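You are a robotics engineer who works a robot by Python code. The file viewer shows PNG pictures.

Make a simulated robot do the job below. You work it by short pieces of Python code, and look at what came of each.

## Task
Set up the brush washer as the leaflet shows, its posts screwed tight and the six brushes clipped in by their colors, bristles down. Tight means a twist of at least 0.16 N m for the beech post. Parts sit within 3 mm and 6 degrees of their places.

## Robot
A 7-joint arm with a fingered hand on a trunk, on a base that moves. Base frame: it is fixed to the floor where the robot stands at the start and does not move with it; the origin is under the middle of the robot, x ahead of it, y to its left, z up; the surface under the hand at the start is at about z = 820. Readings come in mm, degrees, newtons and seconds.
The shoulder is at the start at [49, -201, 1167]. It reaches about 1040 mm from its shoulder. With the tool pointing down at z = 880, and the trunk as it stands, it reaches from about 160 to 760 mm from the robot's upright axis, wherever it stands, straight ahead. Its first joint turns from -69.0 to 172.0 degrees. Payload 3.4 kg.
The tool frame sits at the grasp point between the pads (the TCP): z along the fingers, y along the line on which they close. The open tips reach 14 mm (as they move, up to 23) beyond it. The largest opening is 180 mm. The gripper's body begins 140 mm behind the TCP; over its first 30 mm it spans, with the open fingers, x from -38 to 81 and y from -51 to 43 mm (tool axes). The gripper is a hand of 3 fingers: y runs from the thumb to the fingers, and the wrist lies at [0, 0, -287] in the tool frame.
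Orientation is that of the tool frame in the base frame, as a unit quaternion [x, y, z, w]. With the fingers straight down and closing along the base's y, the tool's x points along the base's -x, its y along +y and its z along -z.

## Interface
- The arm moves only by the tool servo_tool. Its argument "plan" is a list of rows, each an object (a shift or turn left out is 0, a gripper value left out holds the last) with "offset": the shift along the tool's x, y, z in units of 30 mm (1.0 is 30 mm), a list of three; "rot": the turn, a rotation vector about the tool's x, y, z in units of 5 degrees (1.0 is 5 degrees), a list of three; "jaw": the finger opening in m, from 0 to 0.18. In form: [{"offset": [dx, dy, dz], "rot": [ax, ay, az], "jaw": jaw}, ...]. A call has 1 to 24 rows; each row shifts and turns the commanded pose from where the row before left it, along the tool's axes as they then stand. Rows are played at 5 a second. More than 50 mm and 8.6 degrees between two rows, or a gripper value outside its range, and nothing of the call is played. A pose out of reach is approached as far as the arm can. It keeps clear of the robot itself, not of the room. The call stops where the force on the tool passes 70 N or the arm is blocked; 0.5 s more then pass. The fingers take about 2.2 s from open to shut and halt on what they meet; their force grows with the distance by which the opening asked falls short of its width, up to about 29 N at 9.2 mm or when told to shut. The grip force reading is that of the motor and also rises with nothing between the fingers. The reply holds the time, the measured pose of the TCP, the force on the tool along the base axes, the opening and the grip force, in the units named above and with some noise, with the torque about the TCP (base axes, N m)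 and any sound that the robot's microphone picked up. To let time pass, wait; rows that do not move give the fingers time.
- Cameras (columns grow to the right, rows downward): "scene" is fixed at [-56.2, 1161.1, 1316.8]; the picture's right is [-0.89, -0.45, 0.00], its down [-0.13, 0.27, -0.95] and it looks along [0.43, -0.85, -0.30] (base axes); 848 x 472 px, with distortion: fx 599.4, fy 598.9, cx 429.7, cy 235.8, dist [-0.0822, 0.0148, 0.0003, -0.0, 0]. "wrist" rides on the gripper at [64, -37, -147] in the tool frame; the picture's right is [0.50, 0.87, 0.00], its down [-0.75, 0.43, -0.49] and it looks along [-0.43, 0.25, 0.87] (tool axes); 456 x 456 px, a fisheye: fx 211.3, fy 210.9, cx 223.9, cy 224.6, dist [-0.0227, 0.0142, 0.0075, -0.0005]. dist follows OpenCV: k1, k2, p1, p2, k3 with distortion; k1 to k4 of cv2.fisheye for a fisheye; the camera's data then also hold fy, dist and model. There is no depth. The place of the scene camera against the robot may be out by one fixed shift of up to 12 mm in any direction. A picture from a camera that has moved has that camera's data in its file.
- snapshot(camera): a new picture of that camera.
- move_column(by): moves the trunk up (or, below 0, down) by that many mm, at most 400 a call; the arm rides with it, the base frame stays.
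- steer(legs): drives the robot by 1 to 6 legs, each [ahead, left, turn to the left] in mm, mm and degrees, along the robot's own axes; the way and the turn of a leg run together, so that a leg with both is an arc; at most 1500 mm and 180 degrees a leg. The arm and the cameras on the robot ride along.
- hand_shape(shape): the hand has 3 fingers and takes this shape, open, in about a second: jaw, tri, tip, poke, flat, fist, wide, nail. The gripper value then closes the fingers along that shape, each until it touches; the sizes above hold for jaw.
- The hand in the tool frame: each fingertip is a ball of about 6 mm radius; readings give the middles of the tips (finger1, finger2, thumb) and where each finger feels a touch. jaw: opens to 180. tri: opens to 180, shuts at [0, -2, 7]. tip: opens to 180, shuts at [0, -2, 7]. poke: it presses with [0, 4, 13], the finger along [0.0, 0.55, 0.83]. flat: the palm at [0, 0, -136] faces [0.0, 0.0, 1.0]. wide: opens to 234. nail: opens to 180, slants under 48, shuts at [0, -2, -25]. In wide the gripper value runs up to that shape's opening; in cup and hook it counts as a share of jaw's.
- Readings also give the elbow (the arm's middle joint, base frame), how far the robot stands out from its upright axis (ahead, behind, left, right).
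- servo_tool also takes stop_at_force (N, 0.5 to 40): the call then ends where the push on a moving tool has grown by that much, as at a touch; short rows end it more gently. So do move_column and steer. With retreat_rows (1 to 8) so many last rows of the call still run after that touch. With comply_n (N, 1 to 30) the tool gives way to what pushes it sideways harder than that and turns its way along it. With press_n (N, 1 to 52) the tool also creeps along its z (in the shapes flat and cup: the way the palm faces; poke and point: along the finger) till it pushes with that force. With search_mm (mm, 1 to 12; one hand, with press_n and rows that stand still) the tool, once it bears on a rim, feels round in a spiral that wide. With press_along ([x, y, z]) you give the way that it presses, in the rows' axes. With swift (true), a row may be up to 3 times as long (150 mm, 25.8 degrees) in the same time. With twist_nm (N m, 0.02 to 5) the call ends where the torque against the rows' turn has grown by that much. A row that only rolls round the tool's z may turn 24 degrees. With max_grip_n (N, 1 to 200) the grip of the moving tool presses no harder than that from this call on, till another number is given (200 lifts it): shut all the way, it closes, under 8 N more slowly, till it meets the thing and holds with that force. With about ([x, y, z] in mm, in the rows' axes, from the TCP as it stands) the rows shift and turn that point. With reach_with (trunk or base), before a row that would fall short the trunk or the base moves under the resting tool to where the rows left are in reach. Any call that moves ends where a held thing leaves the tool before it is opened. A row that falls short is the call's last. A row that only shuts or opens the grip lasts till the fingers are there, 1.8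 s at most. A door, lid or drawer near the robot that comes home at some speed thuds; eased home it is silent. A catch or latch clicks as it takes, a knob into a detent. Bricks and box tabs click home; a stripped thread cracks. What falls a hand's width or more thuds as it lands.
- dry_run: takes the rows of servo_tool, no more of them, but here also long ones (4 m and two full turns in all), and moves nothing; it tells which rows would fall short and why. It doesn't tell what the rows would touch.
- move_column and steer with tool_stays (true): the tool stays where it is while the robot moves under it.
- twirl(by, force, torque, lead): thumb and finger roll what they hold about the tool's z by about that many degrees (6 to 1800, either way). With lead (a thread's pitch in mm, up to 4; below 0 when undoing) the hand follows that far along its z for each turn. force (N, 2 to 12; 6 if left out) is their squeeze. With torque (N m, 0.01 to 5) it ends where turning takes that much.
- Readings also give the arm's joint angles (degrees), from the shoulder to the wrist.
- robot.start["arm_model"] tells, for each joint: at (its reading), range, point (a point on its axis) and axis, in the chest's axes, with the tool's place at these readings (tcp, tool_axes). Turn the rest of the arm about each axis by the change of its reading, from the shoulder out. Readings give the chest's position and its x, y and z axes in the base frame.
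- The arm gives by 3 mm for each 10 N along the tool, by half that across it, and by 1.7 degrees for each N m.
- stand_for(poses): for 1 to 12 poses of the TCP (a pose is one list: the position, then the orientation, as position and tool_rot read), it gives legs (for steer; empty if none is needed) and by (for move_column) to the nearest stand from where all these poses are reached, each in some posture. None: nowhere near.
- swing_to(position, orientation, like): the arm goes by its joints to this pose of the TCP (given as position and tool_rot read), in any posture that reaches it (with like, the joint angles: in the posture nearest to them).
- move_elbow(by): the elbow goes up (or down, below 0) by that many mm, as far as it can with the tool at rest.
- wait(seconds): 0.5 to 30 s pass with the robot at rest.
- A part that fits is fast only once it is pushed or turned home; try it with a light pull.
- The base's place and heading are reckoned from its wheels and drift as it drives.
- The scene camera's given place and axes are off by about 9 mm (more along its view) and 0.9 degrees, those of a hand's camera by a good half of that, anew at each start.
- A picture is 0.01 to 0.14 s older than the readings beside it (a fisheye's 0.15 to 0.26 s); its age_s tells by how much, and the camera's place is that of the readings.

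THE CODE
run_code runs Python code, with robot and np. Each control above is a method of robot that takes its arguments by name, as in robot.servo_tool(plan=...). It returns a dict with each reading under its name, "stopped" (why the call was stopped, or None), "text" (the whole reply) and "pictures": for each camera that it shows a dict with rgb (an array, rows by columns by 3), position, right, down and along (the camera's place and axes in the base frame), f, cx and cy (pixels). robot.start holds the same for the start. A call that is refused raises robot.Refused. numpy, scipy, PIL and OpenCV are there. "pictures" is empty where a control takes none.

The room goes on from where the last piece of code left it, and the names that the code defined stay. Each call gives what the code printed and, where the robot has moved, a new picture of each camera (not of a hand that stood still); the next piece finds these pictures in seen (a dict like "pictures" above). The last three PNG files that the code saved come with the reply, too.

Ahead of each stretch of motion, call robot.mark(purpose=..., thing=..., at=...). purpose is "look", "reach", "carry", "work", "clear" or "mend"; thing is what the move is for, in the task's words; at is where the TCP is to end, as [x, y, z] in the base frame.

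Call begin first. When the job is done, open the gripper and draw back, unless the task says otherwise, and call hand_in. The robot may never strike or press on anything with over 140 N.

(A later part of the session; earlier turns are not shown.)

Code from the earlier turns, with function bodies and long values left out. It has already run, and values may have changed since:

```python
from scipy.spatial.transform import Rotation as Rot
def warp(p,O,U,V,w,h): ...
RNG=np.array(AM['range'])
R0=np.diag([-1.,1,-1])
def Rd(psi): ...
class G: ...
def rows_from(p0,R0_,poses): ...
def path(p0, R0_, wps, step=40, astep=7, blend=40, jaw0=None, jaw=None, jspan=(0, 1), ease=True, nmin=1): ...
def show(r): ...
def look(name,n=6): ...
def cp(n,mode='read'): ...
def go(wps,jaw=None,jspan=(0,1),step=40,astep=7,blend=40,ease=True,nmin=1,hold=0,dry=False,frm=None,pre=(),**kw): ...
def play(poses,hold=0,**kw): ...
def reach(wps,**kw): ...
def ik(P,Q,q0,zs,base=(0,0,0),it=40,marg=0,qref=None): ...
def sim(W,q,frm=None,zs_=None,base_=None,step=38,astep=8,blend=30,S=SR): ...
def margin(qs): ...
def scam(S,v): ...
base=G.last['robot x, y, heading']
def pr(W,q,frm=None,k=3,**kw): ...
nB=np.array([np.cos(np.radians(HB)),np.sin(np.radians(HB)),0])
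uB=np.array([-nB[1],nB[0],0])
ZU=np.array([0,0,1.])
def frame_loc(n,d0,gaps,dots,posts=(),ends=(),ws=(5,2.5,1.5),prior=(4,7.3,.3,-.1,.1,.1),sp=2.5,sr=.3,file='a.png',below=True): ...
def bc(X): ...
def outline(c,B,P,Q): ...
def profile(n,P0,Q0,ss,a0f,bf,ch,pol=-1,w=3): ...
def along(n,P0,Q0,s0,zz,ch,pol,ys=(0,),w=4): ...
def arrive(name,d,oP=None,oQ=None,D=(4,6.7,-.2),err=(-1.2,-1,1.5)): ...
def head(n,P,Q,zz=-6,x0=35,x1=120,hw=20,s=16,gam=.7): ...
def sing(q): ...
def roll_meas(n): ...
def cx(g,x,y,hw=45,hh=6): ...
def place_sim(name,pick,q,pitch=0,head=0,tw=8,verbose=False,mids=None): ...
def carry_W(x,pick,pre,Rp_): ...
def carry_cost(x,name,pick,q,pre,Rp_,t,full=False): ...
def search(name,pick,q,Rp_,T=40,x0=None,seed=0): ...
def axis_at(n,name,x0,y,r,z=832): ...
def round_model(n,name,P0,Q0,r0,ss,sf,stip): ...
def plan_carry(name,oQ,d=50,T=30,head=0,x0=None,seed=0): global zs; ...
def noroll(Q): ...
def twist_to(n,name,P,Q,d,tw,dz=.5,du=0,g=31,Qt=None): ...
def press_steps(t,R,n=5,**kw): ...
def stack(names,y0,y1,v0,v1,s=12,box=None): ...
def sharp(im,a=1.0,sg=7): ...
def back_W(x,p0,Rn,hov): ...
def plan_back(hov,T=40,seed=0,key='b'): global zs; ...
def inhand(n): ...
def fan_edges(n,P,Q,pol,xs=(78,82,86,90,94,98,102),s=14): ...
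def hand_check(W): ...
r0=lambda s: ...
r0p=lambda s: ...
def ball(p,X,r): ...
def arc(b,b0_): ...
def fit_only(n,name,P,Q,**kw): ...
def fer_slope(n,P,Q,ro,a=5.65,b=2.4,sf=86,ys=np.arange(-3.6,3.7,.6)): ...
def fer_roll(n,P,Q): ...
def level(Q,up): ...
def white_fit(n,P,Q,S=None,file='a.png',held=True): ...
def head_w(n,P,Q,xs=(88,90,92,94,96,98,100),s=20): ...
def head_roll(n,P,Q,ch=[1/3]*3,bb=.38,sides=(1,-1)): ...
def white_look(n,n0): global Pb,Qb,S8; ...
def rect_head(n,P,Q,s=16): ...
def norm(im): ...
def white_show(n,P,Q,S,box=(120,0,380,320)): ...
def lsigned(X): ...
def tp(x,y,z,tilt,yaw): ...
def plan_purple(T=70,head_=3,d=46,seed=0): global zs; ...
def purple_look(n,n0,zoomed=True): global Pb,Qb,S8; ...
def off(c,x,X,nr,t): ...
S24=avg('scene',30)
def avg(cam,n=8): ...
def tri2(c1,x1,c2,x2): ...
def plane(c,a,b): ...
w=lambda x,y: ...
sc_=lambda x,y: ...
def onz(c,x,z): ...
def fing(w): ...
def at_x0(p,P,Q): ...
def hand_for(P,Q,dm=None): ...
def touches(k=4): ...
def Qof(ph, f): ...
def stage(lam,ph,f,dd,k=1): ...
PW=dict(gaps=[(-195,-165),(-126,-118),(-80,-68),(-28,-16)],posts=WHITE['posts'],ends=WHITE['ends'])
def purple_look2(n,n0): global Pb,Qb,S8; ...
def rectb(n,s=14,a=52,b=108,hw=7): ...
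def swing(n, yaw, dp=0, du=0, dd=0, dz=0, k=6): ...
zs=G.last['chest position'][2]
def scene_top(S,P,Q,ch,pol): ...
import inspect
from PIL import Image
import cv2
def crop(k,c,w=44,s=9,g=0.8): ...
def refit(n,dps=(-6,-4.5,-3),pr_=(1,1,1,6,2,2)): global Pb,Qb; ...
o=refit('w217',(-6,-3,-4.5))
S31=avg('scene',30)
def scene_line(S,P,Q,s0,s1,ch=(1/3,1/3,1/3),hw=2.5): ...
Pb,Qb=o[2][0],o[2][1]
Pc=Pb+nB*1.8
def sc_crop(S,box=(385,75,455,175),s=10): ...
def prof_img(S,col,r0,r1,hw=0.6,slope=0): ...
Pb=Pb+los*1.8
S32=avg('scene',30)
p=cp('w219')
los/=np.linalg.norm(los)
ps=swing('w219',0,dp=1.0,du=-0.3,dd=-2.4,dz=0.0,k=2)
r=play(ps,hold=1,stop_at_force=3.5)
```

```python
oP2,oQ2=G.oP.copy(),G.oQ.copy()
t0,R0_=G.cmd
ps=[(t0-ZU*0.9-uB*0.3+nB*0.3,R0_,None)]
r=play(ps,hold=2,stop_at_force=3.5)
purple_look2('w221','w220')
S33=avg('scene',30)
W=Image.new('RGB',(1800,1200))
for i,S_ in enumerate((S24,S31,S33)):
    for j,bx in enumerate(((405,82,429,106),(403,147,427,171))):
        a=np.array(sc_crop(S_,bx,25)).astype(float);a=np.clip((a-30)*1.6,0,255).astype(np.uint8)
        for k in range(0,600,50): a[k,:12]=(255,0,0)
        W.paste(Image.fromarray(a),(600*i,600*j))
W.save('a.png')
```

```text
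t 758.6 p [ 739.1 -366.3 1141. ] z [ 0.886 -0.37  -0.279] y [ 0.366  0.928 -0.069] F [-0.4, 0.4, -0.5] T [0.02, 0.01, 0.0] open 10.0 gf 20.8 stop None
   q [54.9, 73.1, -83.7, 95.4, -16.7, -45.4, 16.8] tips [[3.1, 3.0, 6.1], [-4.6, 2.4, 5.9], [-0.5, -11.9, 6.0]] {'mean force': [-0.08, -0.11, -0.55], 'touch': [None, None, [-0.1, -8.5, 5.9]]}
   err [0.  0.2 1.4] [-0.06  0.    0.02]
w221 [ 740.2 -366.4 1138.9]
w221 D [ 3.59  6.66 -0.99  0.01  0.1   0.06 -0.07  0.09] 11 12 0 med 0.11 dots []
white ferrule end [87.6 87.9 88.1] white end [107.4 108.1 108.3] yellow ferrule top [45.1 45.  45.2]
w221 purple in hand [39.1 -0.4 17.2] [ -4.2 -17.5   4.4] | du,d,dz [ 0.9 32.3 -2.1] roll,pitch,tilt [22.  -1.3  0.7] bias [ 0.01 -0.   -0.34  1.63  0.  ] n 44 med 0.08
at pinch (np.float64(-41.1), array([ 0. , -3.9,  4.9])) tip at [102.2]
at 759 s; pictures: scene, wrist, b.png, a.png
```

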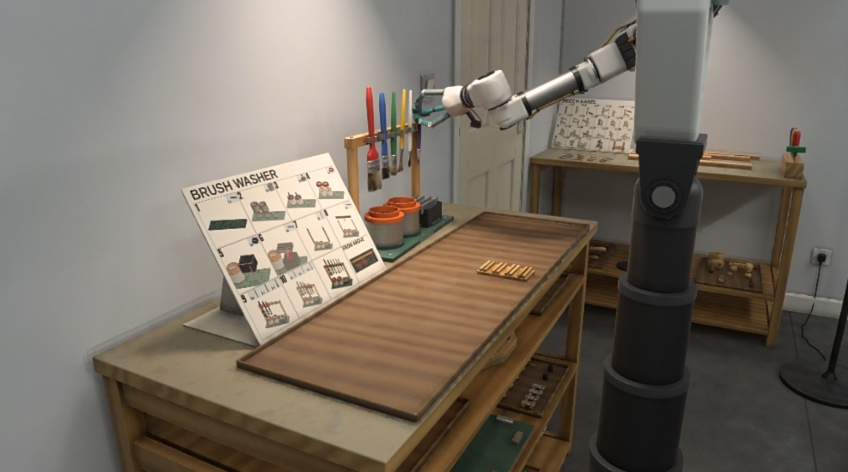

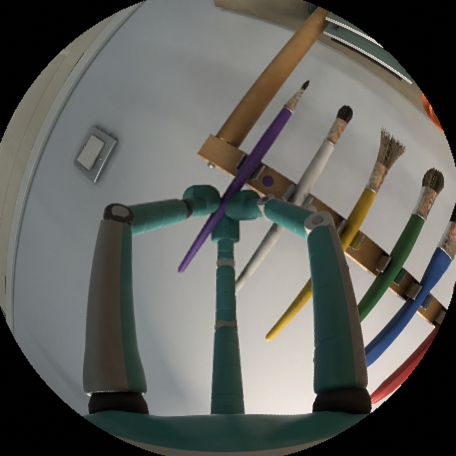

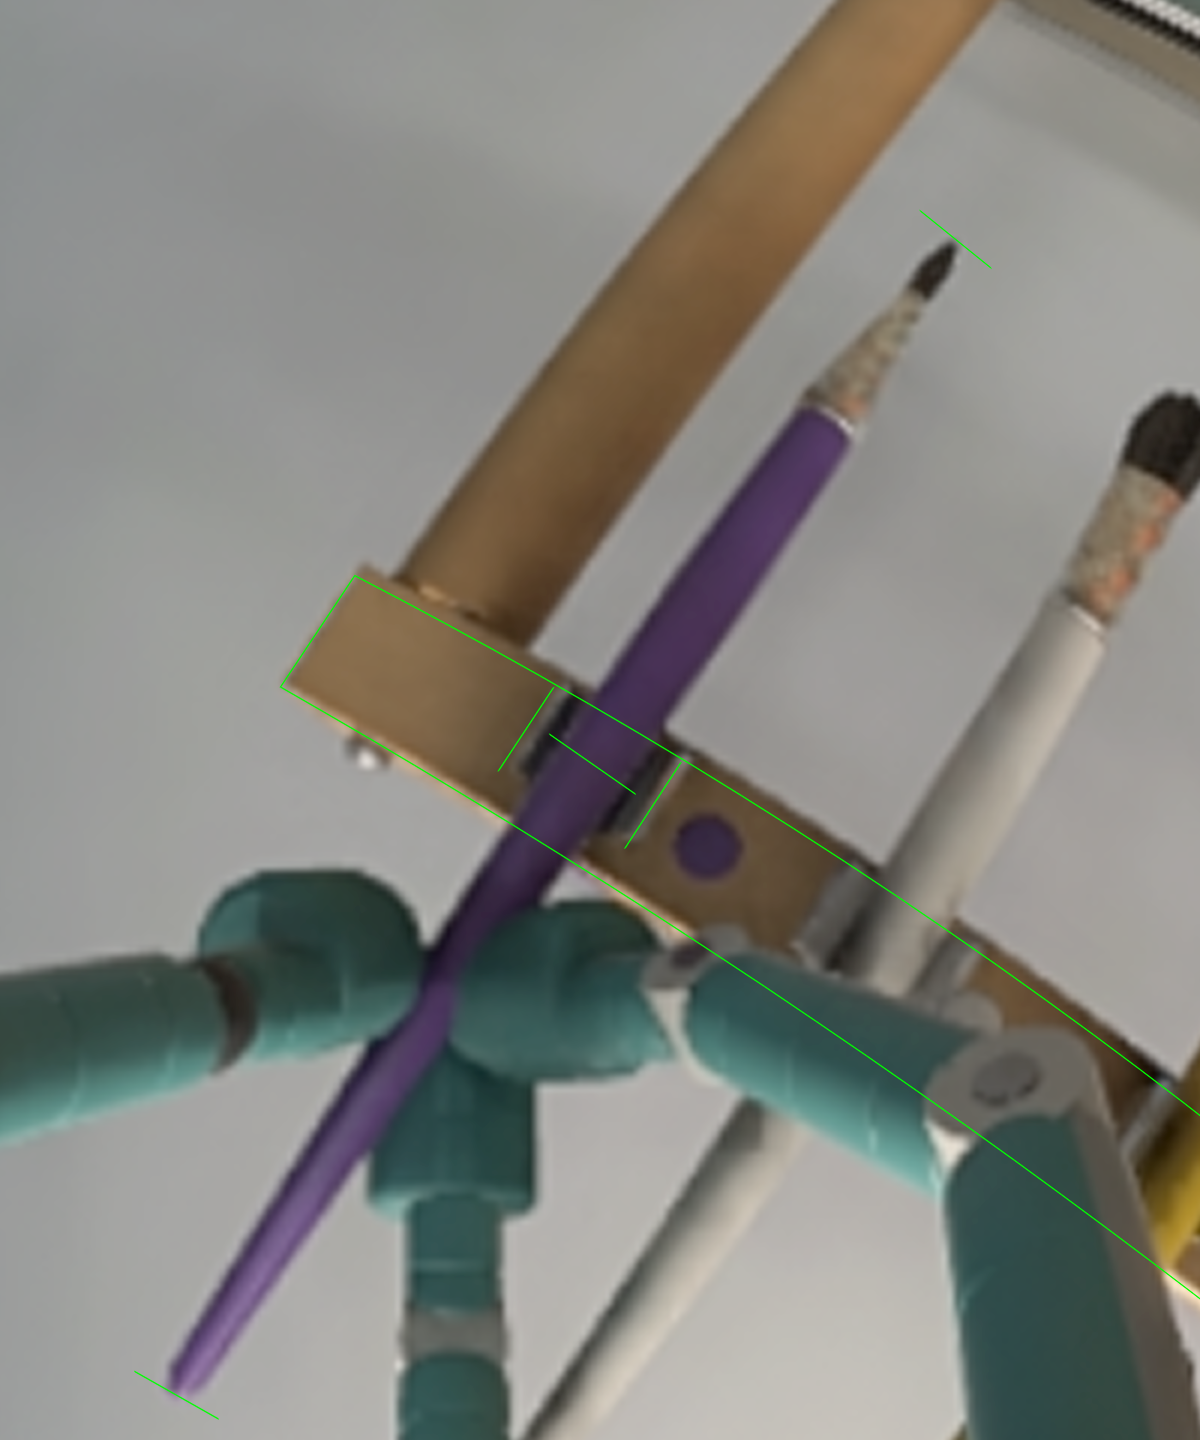

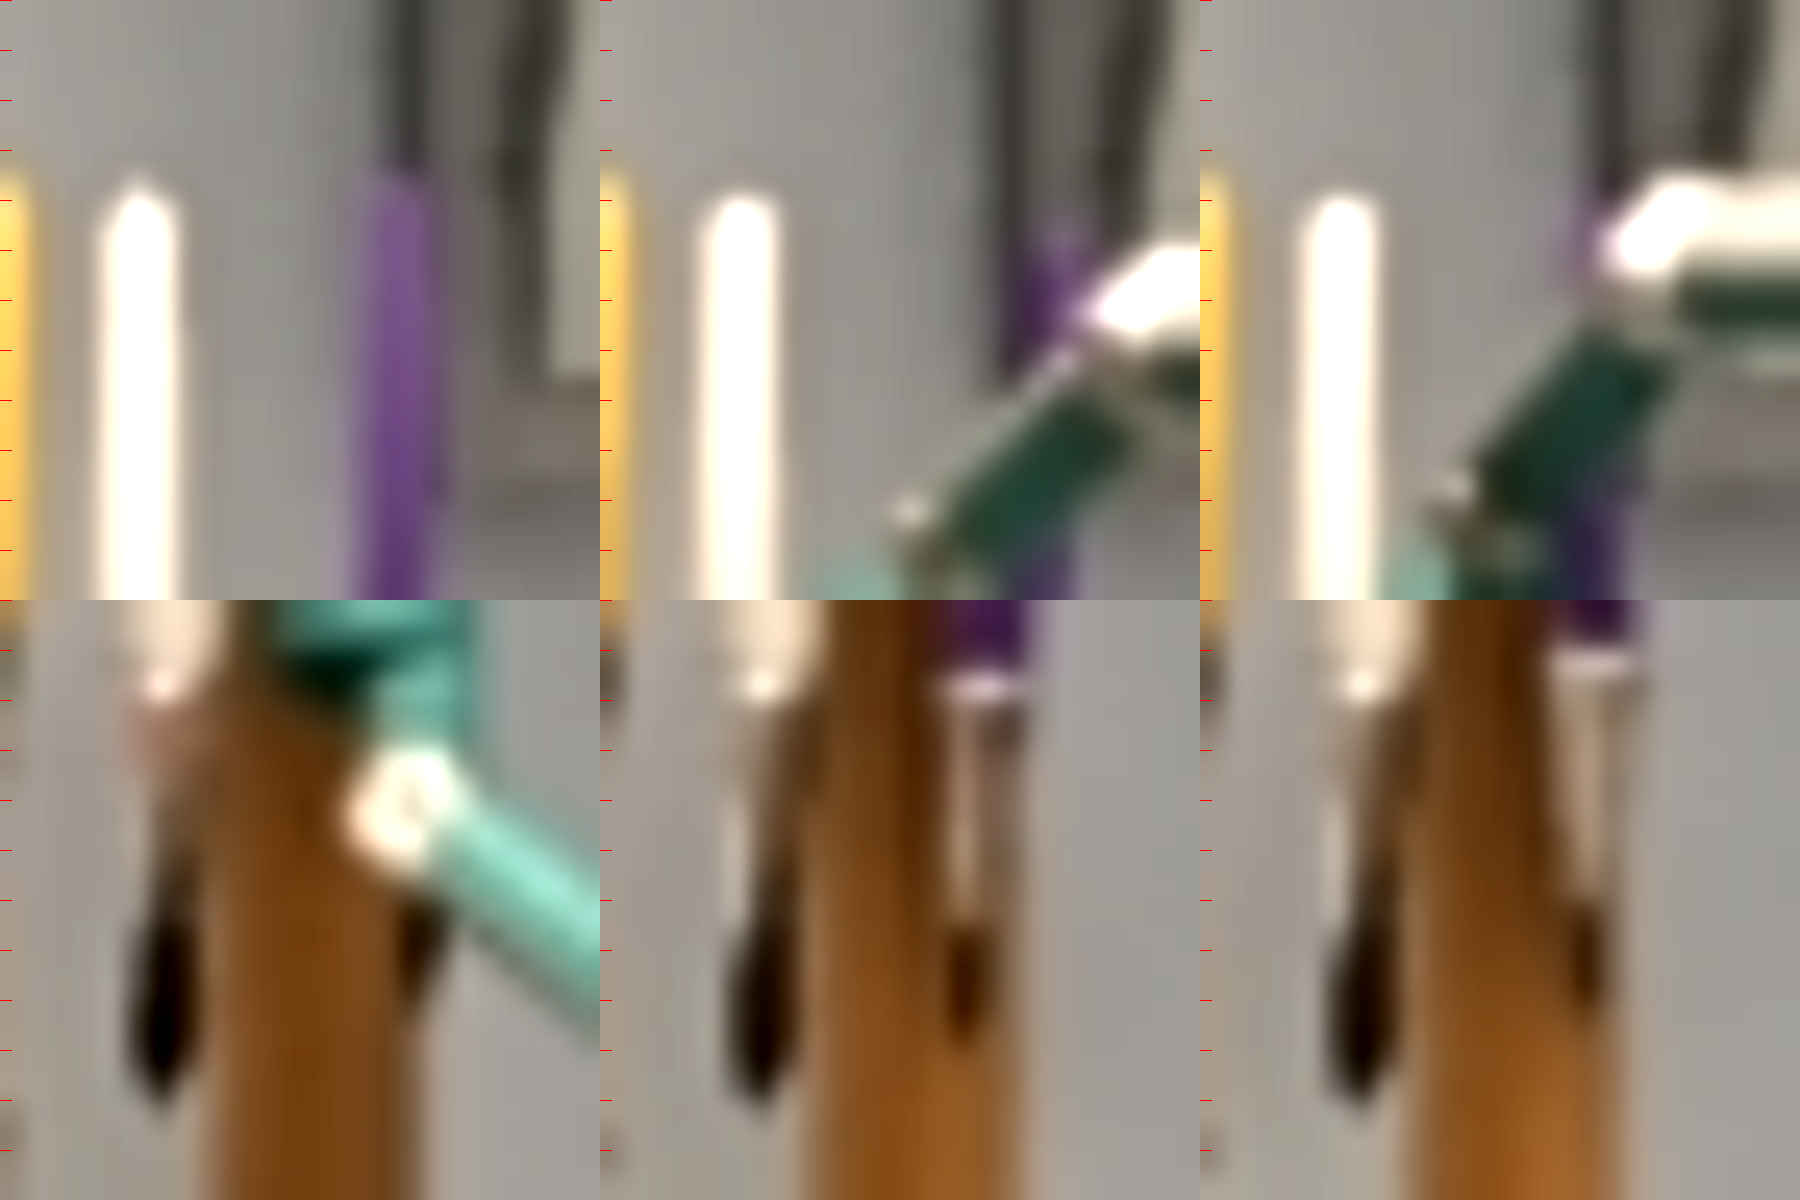

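```python
oP2,oQ2=G.oP.copy(),G.oQ.copy()
t0,R0_=G.cmd
ps=[(t0-ZU*z+nB*s,R0_,None) for s,z in ((1,.8),(3.3,.8),(5.8,.8),(7.8,.8),(9.4,.8),(10.8,.8))]
robot.mark(purpose='work',thing='purple brush',at=[float(x) for x in ps[-1][0]])
r=play(ps,hold=3,stop_at_force=3.0)
print(r.get('heard'),r.get('mean force'))
look('w222',16);S8=avg('scene',16)
frame_loc('w222',G.D['w221'],PW['gaps'],[],posts=PW['posts'],ends=PW['ends'],file=None,sp=1.2)
o=refit('w222',(0,2.5,5))
```

```text
t 760.6 p [ 749.1 -366.9 1139.5] z [ 0.885 -0.373 -0.279] y [ 0.369  0.927 -0.069] F [-0.1, 0.3, -0.7] T [-0.04, 0.03, 0.02] open 10.0 gf 21.2 stop None
   q [55.2, 71.7, -83.5, 93.7, -16.3, -44.9, 16.2] tips [[3.1, 3.0, 6.1], [-4.6, 2.4, 5.9], [-0.5, -11.9, 6.0]] {'mean force': [0.15, -0.47, -0.13], 'touch': [None, None, [-0.1, -8.9, 7.0]]}
   err [-0.8 -1.2  0.7] [-0.09  0.   -0.14]
None [0.15, -0.47, -0.13]
w222 [ 749.9 -365.4 1138.7]
w222 D [ 3.5   6.72 -0.97 -0.07  0.13  0.07 -0.11  0.06] 11 12 0 med 0.24 dots []
0 [-144.9   22.6   -2.9] w222 purple in hand [40.1 -0.8 15.6] [ -4.2 -15.1   3.9] | du,d,dz [ 0.7 24.4 -3.4] roll,pitch,tilt [22.1  1.2  0.6] bias [-0.02 -0.   -0.37  1.55  0.  ] n 44 med 0.11
     pinch (np.float64(-41.6), array([ 0. , -4. ,  4.9]))
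2.5 [-144.2   24.2   -2.9] w222 purple in hand [39.5 -0.9 15.2] [ -3.9 -14.5   3.9] | du,d,dz [ 0.8 24.6 -2.6] roll,pitch,tilt [22.4  1.8  0.7] bias [-0.14  0.    0.68  0.91  0.  ] n 44 med 0.13
     pinch (np.float64(-40.9), array([ 0. , -3.9,  5.1]))
5 [-143.4   25.8   -2.8] w222 purple in hand [39.6 -1.  14.5] [ -3.9 -14.9   4. ] | du,d,dz [ 0.9 25.2 -2.6] roll,pitch,tilt [22.4  1.4  0.7] bias [-0.1   0.    0.85  1.05  0.  ] n 45 med 0.12
     pinch (np.float64(-41.1), array([ 0. , -4.2,  4.1]))
at 761 s; pictures: scene, wrist, a.png
```

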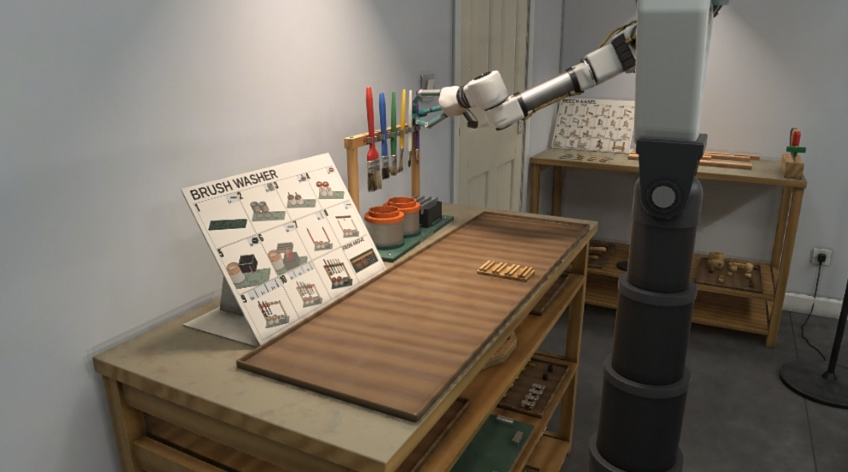

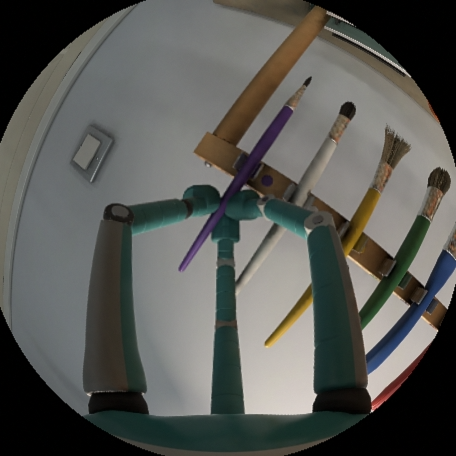

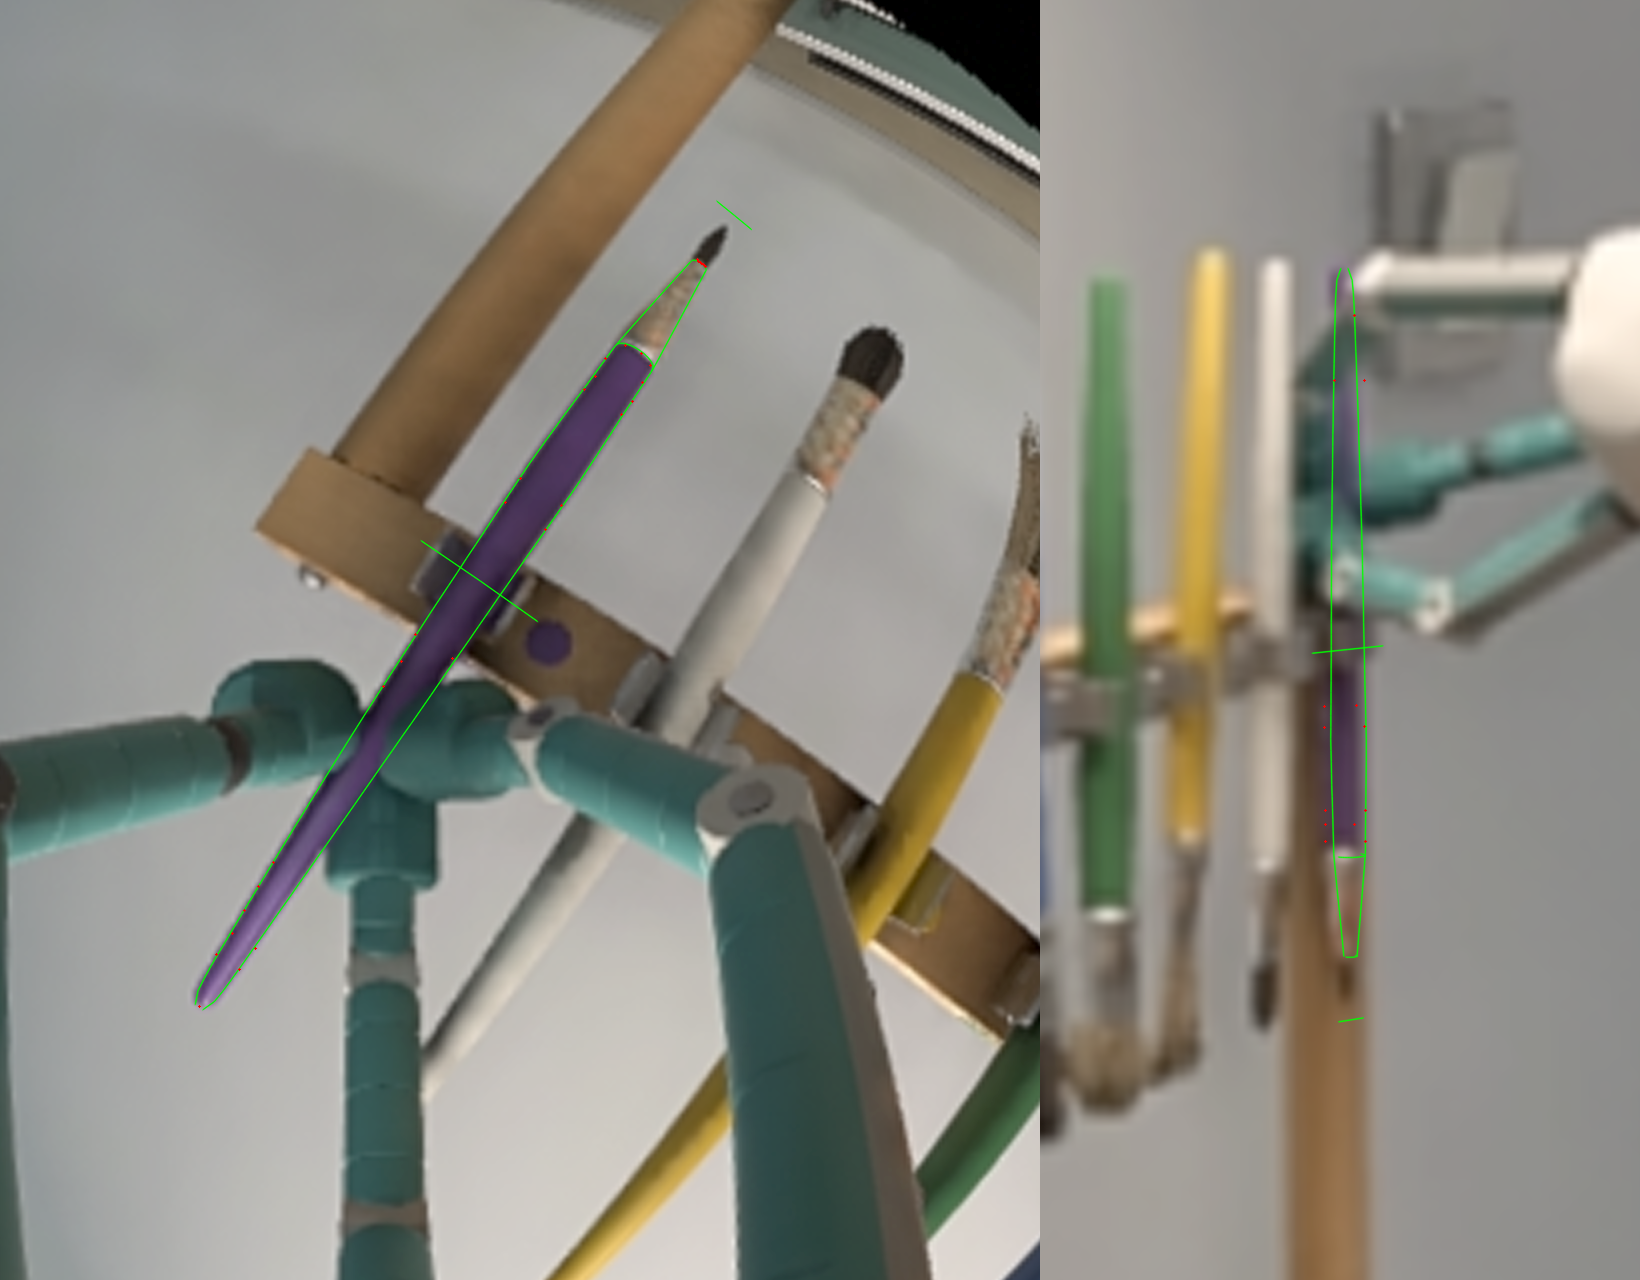

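```python
Pb,Qb=o[1][0],o[1][1]
p=cp('w222');los=(Pb+Qb[:,0]*-42)-p['position'];los/=np.linalg.norm(los)
Pb=Pb+los*1.5
oP2=p['R'].T@(Pb-p['P']);oQ2=p['R'].T@Qb
print(np.round(bc(Pb),1),at_x0(p,Pb,Qb))
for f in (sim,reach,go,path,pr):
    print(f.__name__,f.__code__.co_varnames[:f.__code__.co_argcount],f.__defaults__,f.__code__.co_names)
am=robot.start['arm_model'];print(am)
def pose7(P,R): return [float(x) for x in P]+[float(x) for x in Rot.from_matrix(R).as_quat()]
for yaws in ((0,30,60),(0,35,70),(-27,0,60),(60,),(70,)):
    L=[swing('w222',y+27,k=1)[0] for y in yaws]
    print(yaws,robot.stand_for(poses=[pose7(a[0],a[1]) for a in L])['text'])
```

```text
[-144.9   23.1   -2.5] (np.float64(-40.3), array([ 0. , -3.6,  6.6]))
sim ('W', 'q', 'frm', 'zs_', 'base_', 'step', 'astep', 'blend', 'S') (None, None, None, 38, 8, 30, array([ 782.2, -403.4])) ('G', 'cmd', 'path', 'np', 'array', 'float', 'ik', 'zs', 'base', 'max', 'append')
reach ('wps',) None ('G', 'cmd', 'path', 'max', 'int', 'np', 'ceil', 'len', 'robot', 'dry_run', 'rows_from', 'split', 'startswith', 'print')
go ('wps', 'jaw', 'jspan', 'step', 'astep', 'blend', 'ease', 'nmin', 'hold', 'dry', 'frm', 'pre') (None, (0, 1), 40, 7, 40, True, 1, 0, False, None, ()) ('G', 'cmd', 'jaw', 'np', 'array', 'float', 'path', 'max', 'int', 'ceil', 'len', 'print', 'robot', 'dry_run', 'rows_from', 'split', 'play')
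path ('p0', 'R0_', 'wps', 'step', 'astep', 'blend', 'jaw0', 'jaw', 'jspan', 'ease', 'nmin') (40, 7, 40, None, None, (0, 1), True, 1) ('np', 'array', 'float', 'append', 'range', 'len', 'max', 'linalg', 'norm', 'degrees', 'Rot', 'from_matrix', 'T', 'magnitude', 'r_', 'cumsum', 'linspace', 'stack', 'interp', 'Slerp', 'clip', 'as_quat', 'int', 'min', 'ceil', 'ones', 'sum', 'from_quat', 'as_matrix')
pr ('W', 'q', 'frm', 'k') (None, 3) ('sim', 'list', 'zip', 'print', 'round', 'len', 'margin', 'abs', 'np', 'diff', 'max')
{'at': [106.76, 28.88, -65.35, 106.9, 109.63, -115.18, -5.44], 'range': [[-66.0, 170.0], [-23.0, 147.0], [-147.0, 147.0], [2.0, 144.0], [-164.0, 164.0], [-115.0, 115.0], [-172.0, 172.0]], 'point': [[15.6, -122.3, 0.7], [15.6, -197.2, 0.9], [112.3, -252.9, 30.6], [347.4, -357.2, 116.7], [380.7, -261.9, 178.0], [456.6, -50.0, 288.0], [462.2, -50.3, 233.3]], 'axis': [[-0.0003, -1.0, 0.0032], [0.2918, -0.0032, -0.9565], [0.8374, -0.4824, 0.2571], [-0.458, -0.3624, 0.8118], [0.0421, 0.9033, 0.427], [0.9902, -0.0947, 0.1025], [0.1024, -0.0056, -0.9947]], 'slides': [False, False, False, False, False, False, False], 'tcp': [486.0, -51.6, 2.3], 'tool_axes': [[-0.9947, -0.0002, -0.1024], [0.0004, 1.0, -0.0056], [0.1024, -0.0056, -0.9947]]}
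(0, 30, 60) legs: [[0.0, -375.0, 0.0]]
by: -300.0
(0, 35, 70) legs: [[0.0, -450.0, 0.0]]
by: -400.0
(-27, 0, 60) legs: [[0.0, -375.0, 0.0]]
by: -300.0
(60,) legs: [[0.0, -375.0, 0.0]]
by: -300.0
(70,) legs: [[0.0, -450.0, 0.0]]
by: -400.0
at 761 s; pictures: scene, wrist
```

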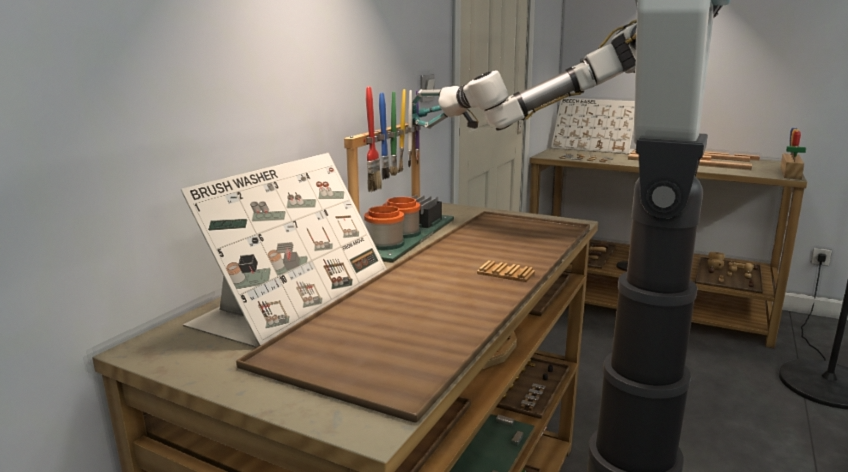

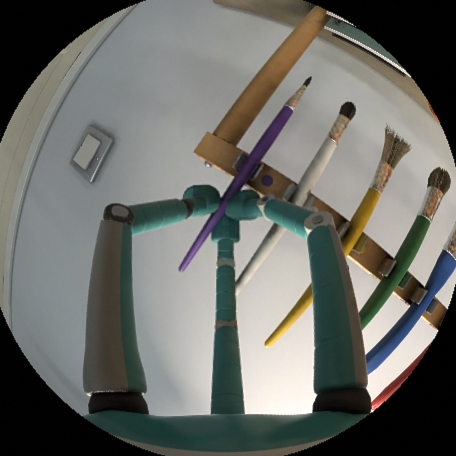

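```python
for tot in (50,60,72,87):
    ps=swing('w222',tot,k=12)
    print(tot-27,robot.dry_run(plan=rows_from(G.cmd[0],G.cmd[1],ps))['text'][:400])
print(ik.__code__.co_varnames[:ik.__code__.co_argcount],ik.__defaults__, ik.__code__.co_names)
print(G.last['joint angles'],G.last['chest position'],zs if 'zs' in globals() else None, base if 'base' in globals() else None)
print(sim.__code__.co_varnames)
```

```text
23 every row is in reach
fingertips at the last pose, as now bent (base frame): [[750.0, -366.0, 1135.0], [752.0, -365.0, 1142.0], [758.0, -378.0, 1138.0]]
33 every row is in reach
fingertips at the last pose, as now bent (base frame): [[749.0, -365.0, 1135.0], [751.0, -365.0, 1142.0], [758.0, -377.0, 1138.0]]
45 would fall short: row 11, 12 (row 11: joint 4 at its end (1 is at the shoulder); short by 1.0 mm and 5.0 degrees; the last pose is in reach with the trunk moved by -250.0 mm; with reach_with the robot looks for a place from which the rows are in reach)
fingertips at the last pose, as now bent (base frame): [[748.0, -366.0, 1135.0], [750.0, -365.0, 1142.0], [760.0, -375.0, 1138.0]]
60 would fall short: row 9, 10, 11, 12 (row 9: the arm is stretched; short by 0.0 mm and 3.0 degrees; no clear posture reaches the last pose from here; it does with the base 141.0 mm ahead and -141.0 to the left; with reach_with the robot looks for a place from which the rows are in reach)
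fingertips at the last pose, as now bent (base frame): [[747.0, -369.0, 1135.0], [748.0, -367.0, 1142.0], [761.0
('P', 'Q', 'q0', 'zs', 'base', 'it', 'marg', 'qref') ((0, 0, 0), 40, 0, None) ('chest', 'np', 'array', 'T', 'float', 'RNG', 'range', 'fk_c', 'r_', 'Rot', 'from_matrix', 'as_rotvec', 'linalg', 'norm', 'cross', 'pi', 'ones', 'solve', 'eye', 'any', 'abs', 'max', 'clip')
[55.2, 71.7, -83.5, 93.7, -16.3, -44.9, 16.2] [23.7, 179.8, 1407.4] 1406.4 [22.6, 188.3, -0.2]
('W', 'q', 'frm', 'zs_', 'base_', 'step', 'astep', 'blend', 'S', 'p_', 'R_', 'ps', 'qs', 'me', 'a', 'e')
at 761 s; pictures: scene, wrist
```

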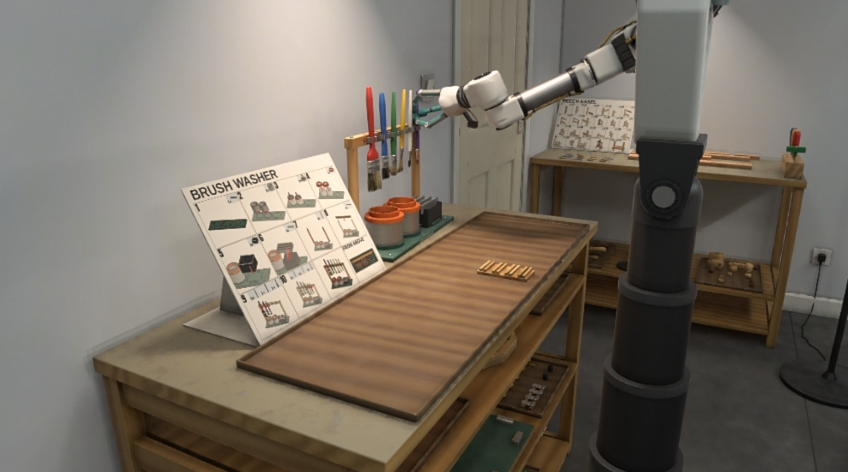

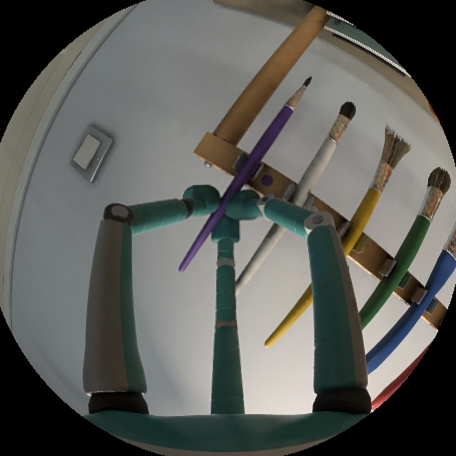

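```python
for k in ('w207','w208','w210','w211','w212','w214'): print(k,G.pics[k]['q'],G.pics[k]['tR'][:,2].round(2))
def jpath(ps,q0,zs_=None,base_=None):
    q=np.array(q0,float);out=[]
    for a in ps:
        res=ik(a[0],a[1],q,zs if zs_ is None else zs_,base if base_ is None else base_)
        q=res[0];out.append(res)
    return out
ps=swing('w222',57,k=19)
for i,res in enumerate(jpath(ps,G.last['joint angles'])): print(-27+3*(i+1),np.round(res[0],0),np.round(res[1:],2) if np.ndim(res[1])==0 else res[1:])
```

```text
w207 [73.9, 81.9, -96.9, 79.1, -124.8, -13.5, 123.0] [ 0.97  0.09 -0.21]
w208 [75.3, 79.6, -97.4, 76.7, -127.2, -12.9, 125.8] [ 0.97  0.09 -0.21]
w210 [76.3, 77.1, -98.0, 74.0, -128.7, -12.6, 127.8] [ 0.97  0.09 -0.21]
w211 [50.5, 75.9, -78.2, 79.9, -65.1, -20.4, 62.3] [ 0.98 -0.1  -0.17]
w212 [52.8, 72.0, -83.7, 89.6, -31.5, -41.3, 31.9] [ 0.93 -0.33 -0.18]
w214 [51.9, 72.1, -83.8, 92.0, -29.3, -46.3, 30.1] [ 0.91 -0.37 -0.18]
-24 [ 55.  73. -83.  91. -19. -39.  19.] [0.23]
-21 [ 54.  74. -82.  90. -22. -34.  21.] [0.26]
-18 [ 53.  75. -81.  88. -27. -29.  24.] [0.1]
-15 [ 52.  75. -80.  86. -32. -23.  28.] [0.23]
-12 [ 49.  76. -76.  83. -40. -18.  35.] [0.27]
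-9 [ 44.  76. -69.  80. -52. -11.  45.] [0.3]
-6 [ 26.  71. -40.  76. -71.   0.  54.] [0.27]
-3 [ 16.  64. -21.  74. -68.   9.  39.] [0.16]
0 [ 14.  60. -15.  72. -65.  16.  30.] [0.22]
3 [ 15.  58. -11.  70. -62.  22.  24.] [0.05]
6 [ 16.  56.  -9.  67. -60.  27.  19.] [0.19]
9 [ 18.  55.  -9.  64. -58.  32.  14.] [0.17]
12 [ 20.  54.  -8.  60. -57.  37.  10.] [0.18]
15 [ 23.  54.  -9.  56. -56.  42.   7.] [0.2]
18 [ 26.  53. -10.  52. -55.  47.   4.] [0.25]
21 [ 29.  53. -11.  47. -54.  52.   0.] [0.05]
24 [ 34.  52. -13.  41. -54.  58.  -3.] [0.09]
27 [ 38.  51. -15.  35. -54.  64.  -6.] [0.18]
30 [ 45.  50. -18.  26. -54.  70. -10.] [0.17]
at 761 s; pictures: none, as the robot has not moved
```

```python
import types
names=[k for k,v in globals().items() if isinstance(v,types.FunctionType)]
have=[]
for k in names:
    try: inspect.getsource(globals()[k]);have.append(k)
    except Exception: pass
print(names);print(have)
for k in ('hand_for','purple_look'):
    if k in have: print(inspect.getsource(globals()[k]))
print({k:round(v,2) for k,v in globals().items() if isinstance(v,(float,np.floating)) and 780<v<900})
for k in ('w171','w172','w173','w174','w175','w176','w177','w178','w179','w180','w181','w182','w183','w184','w185','w194','w195'):
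    q=G.pics[k];print(k,q['tp'].round(1),np.round(q['tips'],1).tolist(),np.round(q['q']),np.round(G.D[k][:3],1))
```

```text
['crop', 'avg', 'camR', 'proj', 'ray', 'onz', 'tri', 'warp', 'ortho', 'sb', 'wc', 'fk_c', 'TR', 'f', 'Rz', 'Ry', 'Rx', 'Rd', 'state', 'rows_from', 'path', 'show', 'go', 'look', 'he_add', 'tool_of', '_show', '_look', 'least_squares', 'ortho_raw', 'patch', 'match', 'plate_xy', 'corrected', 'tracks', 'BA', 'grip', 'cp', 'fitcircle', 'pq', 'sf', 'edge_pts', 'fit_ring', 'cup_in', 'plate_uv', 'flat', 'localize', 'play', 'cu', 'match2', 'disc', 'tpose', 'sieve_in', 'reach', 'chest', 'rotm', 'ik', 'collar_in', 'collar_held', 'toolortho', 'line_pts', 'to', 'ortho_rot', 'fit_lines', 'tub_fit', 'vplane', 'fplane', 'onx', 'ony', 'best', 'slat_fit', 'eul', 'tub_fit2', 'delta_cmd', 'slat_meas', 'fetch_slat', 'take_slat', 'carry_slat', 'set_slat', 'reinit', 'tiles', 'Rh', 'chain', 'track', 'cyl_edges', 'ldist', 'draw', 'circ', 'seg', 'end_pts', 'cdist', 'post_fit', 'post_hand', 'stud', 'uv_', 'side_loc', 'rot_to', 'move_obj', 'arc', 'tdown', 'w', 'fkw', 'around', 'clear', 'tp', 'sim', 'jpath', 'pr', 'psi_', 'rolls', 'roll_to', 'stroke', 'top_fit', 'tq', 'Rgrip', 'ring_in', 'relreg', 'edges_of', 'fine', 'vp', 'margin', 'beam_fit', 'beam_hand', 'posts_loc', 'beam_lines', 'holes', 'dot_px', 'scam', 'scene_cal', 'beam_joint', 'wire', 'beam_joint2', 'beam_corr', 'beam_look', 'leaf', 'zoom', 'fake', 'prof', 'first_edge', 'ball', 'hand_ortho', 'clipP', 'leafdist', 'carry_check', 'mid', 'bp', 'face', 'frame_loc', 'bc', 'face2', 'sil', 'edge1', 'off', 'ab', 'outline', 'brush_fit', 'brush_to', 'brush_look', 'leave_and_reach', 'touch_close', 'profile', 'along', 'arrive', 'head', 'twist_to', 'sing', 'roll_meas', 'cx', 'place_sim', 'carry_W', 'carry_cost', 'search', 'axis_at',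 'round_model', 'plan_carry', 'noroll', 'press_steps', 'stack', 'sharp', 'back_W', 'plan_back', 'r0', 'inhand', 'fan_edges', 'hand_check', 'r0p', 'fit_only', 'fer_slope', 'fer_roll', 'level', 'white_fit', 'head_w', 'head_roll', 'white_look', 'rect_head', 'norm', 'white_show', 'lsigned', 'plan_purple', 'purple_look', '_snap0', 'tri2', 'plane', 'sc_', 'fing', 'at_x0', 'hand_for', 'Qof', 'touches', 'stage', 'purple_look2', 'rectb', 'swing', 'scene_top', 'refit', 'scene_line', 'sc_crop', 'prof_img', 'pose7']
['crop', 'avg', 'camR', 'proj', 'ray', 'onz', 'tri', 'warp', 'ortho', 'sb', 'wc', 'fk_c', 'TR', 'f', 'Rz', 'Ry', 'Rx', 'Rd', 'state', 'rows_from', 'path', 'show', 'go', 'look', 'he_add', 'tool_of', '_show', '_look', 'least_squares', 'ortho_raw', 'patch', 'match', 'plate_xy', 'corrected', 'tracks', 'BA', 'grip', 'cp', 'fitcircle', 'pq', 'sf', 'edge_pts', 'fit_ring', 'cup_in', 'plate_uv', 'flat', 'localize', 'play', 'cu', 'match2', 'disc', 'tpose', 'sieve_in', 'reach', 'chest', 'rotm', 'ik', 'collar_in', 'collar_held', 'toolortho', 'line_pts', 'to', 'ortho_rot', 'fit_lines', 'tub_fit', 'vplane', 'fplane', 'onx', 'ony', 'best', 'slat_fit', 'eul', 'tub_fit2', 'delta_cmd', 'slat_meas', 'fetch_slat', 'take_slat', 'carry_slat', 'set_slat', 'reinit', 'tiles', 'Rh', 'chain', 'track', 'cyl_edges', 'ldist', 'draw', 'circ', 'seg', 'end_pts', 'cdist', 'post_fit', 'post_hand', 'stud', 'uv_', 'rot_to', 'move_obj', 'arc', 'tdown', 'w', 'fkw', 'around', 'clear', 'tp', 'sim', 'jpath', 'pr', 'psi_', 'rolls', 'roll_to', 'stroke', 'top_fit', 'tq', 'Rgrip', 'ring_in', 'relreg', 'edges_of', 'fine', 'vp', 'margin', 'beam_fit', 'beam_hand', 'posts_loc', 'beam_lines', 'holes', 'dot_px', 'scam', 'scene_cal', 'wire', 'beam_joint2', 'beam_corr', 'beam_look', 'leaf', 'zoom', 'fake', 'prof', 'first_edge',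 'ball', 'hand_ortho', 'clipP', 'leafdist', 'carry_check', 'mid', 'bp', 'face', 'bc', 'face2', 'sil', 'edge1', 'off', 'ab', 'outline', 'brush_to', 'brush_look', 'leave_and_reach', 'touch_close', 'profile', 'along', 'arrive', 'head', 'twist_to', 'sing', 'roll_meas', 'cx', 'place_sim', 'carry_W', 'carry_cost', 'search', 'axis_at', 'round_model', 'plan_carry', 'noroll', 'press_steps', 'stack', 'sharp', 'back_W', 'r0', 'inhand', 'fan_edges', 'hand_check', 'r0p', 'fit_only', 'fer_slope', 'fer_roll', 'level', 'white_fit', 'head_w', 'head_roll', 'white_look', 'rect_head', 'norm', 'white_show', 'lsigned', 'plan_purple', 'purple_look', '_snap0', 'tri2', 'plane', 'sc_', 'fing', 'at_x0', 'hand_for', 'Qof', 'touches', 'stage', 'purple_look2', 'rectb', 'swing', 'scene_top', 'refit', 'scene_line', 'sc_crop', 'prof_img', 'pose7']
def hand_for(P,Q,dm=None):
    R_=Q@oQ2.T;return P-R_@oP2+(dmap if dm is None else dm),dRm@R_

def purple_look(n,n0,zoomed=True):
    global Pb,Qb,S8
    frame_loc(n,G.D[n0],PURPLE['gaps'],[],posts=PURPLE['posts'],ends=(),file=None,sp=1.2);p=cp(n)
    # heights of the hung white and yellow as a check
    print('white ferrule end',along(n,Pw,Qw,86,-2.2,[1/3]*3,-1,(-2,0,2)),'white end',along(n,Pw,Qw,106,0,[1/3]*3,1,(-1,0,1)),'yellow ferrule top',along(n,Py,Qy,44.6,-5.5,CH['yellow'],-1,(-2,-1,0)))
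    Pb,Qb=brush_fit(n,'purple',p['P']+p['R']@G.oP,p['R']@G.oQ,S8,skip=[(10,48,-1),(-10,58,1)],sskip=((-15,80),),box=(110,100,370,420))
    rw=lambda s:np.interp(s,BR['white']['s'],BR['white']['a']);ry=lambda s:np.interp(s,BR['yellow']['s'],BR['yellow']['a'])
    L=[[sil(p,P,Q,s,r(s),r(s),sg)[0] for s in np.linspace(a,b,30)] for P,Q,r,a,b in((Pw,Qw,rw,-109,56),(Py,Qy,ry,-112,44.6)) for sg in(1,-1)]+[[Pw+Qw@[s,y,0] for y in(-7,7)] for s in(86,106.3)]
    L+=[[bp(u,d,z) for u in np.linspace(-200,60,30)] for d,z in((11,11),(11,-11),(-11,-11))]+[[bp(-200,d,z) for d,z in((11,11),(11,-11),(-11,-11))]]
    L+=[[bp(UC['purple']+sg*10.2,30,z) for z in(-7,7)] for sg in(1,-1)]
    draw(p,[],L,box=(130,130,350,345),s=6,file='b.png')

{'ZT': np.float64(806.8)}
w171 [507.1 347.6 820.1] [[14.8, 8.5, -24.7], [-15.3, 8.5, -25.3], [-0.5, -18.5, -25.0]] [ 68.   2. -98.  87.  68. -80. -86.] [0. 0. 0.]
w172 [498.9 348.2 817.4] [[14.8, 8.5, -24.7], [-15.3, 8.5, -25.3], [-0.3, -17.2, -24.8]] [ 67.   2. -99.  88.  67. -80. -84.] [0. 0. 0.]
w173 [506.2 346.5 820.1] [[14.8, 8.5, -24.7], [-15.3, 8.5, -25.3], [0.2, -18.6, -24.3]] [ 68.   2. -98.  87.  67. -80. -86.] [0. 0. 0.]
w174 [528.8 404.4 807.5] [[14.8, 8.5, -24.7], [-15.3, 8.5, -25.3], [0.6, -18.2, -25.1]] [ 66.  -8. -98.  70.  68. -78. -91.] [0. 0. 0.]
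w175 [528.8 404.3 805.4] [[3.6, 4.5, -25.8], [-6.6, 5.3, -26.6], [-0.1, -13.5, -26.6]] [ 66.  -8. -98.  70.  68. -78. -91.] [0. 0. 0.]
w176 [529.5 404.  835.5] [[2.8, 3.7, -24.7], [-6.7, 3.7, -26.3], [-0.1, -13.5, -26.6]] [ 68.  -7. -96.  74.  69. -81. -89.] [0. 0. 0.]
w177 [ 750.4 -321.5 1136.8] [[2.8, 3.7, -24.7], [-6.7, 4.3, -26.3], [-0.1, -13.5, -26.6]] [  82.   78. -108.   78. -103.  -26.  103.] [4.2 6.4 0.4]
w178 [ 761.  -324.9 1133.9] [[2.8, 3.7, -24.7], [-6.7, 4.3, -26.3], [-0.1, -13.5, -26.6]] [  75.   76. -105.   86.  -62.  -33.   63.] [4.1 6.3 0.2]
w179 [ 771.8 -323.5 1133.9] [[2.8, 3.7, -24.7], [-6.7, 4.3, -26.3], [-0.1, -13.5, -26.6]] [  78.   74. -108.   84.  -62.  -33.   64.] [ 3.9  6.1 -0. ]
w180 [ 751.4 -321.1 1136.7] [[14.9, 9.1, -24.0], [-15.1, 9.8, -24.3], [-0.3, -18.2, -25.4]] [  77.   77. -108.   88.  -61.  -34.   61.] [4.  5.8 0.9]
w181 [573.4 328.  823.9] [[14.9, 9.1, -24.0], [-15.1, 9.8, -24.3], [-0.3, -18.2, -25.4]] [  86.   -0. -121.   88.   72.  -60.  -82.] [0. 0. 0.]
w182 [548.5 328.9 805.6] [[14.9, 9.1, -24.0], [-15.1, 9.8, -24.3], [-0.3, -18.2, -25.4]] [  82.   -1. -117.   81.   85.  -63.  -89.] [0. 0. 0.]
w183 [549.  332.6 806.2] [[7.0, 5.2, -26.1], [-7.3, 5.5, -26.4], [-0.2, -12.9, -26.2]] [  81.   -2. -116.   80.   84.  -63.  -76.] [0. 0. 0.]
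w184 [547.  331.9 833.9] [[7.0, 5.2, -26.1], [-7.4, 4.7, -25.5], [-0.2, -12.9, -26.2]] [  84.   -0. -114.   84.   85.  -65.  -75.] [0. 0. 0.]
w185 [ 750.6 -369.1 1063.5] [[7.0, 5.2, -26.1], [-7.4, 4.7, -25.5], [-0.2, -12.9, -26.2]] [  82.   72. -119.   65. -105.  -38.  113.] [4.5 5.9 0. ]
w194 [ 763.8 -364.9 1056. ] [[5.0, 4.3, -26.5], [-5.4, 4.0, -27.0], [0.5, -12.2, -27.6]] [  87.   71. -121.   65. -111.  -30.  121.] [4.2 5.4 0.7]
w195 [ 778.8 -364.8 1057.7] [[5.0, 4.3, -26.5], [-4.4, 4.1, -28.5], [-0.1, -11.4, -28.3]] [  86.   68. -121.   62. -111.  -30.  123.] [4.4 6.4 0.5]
at 761 s; pictures: none, as the robot has not moved
```

```python
c=scam(S33,G.sv)
for nm,x in (('near-left',(238,365)),('near-right',(420,415)),('far-right',(590,224)),('far-left',(484,211)),('rack',(477,272)),('rack',(527,281)),('rack',(535,266)),('rack',(487,260))):
    print(nm,onz(c,x,828).round())
s=2
im=warp(c,np.array([900,200,826.]),np.array([0,-1/s,0]),np.array([-1/s,0,0]),800*s,700*s).astype(np.uint8).copy()
for x in range(200,901,100):
    cv2.line(im,(0,(900-x)*s),(im.shape[1],(900-x)*s),(0,255,255),1);cv2.putText(im,str(x),(2,(900-x)*s-2),0,.6,(255,255,0),1)
for y in range(-600,201,100):
    cv2.line(im,((200-y)*s,0),((200-y)*s,im.shape[0]),(0,255,255),1);cv2.putText(im,str(y),((200-y)*s+2,16),0,.6,(255,255,0),1)
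Image.fromarray(im).save('c.png')
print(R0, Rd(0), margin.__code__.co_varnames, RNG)
```

```text
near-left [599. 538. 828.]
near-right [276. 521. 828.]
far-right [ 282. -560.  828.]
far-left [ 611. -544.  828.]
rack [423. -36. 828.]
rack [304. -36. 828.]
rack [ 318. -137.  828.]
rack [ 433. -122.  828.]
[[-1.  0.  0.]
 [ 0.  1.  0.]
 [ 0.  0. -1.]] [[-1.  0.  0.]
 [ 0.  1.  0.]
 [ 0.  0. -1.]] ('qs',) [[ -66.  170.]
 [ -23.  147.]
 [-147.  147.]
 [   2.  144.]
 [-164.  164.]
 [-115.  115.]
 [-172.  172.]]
at 761 s; pictures: c.png
```

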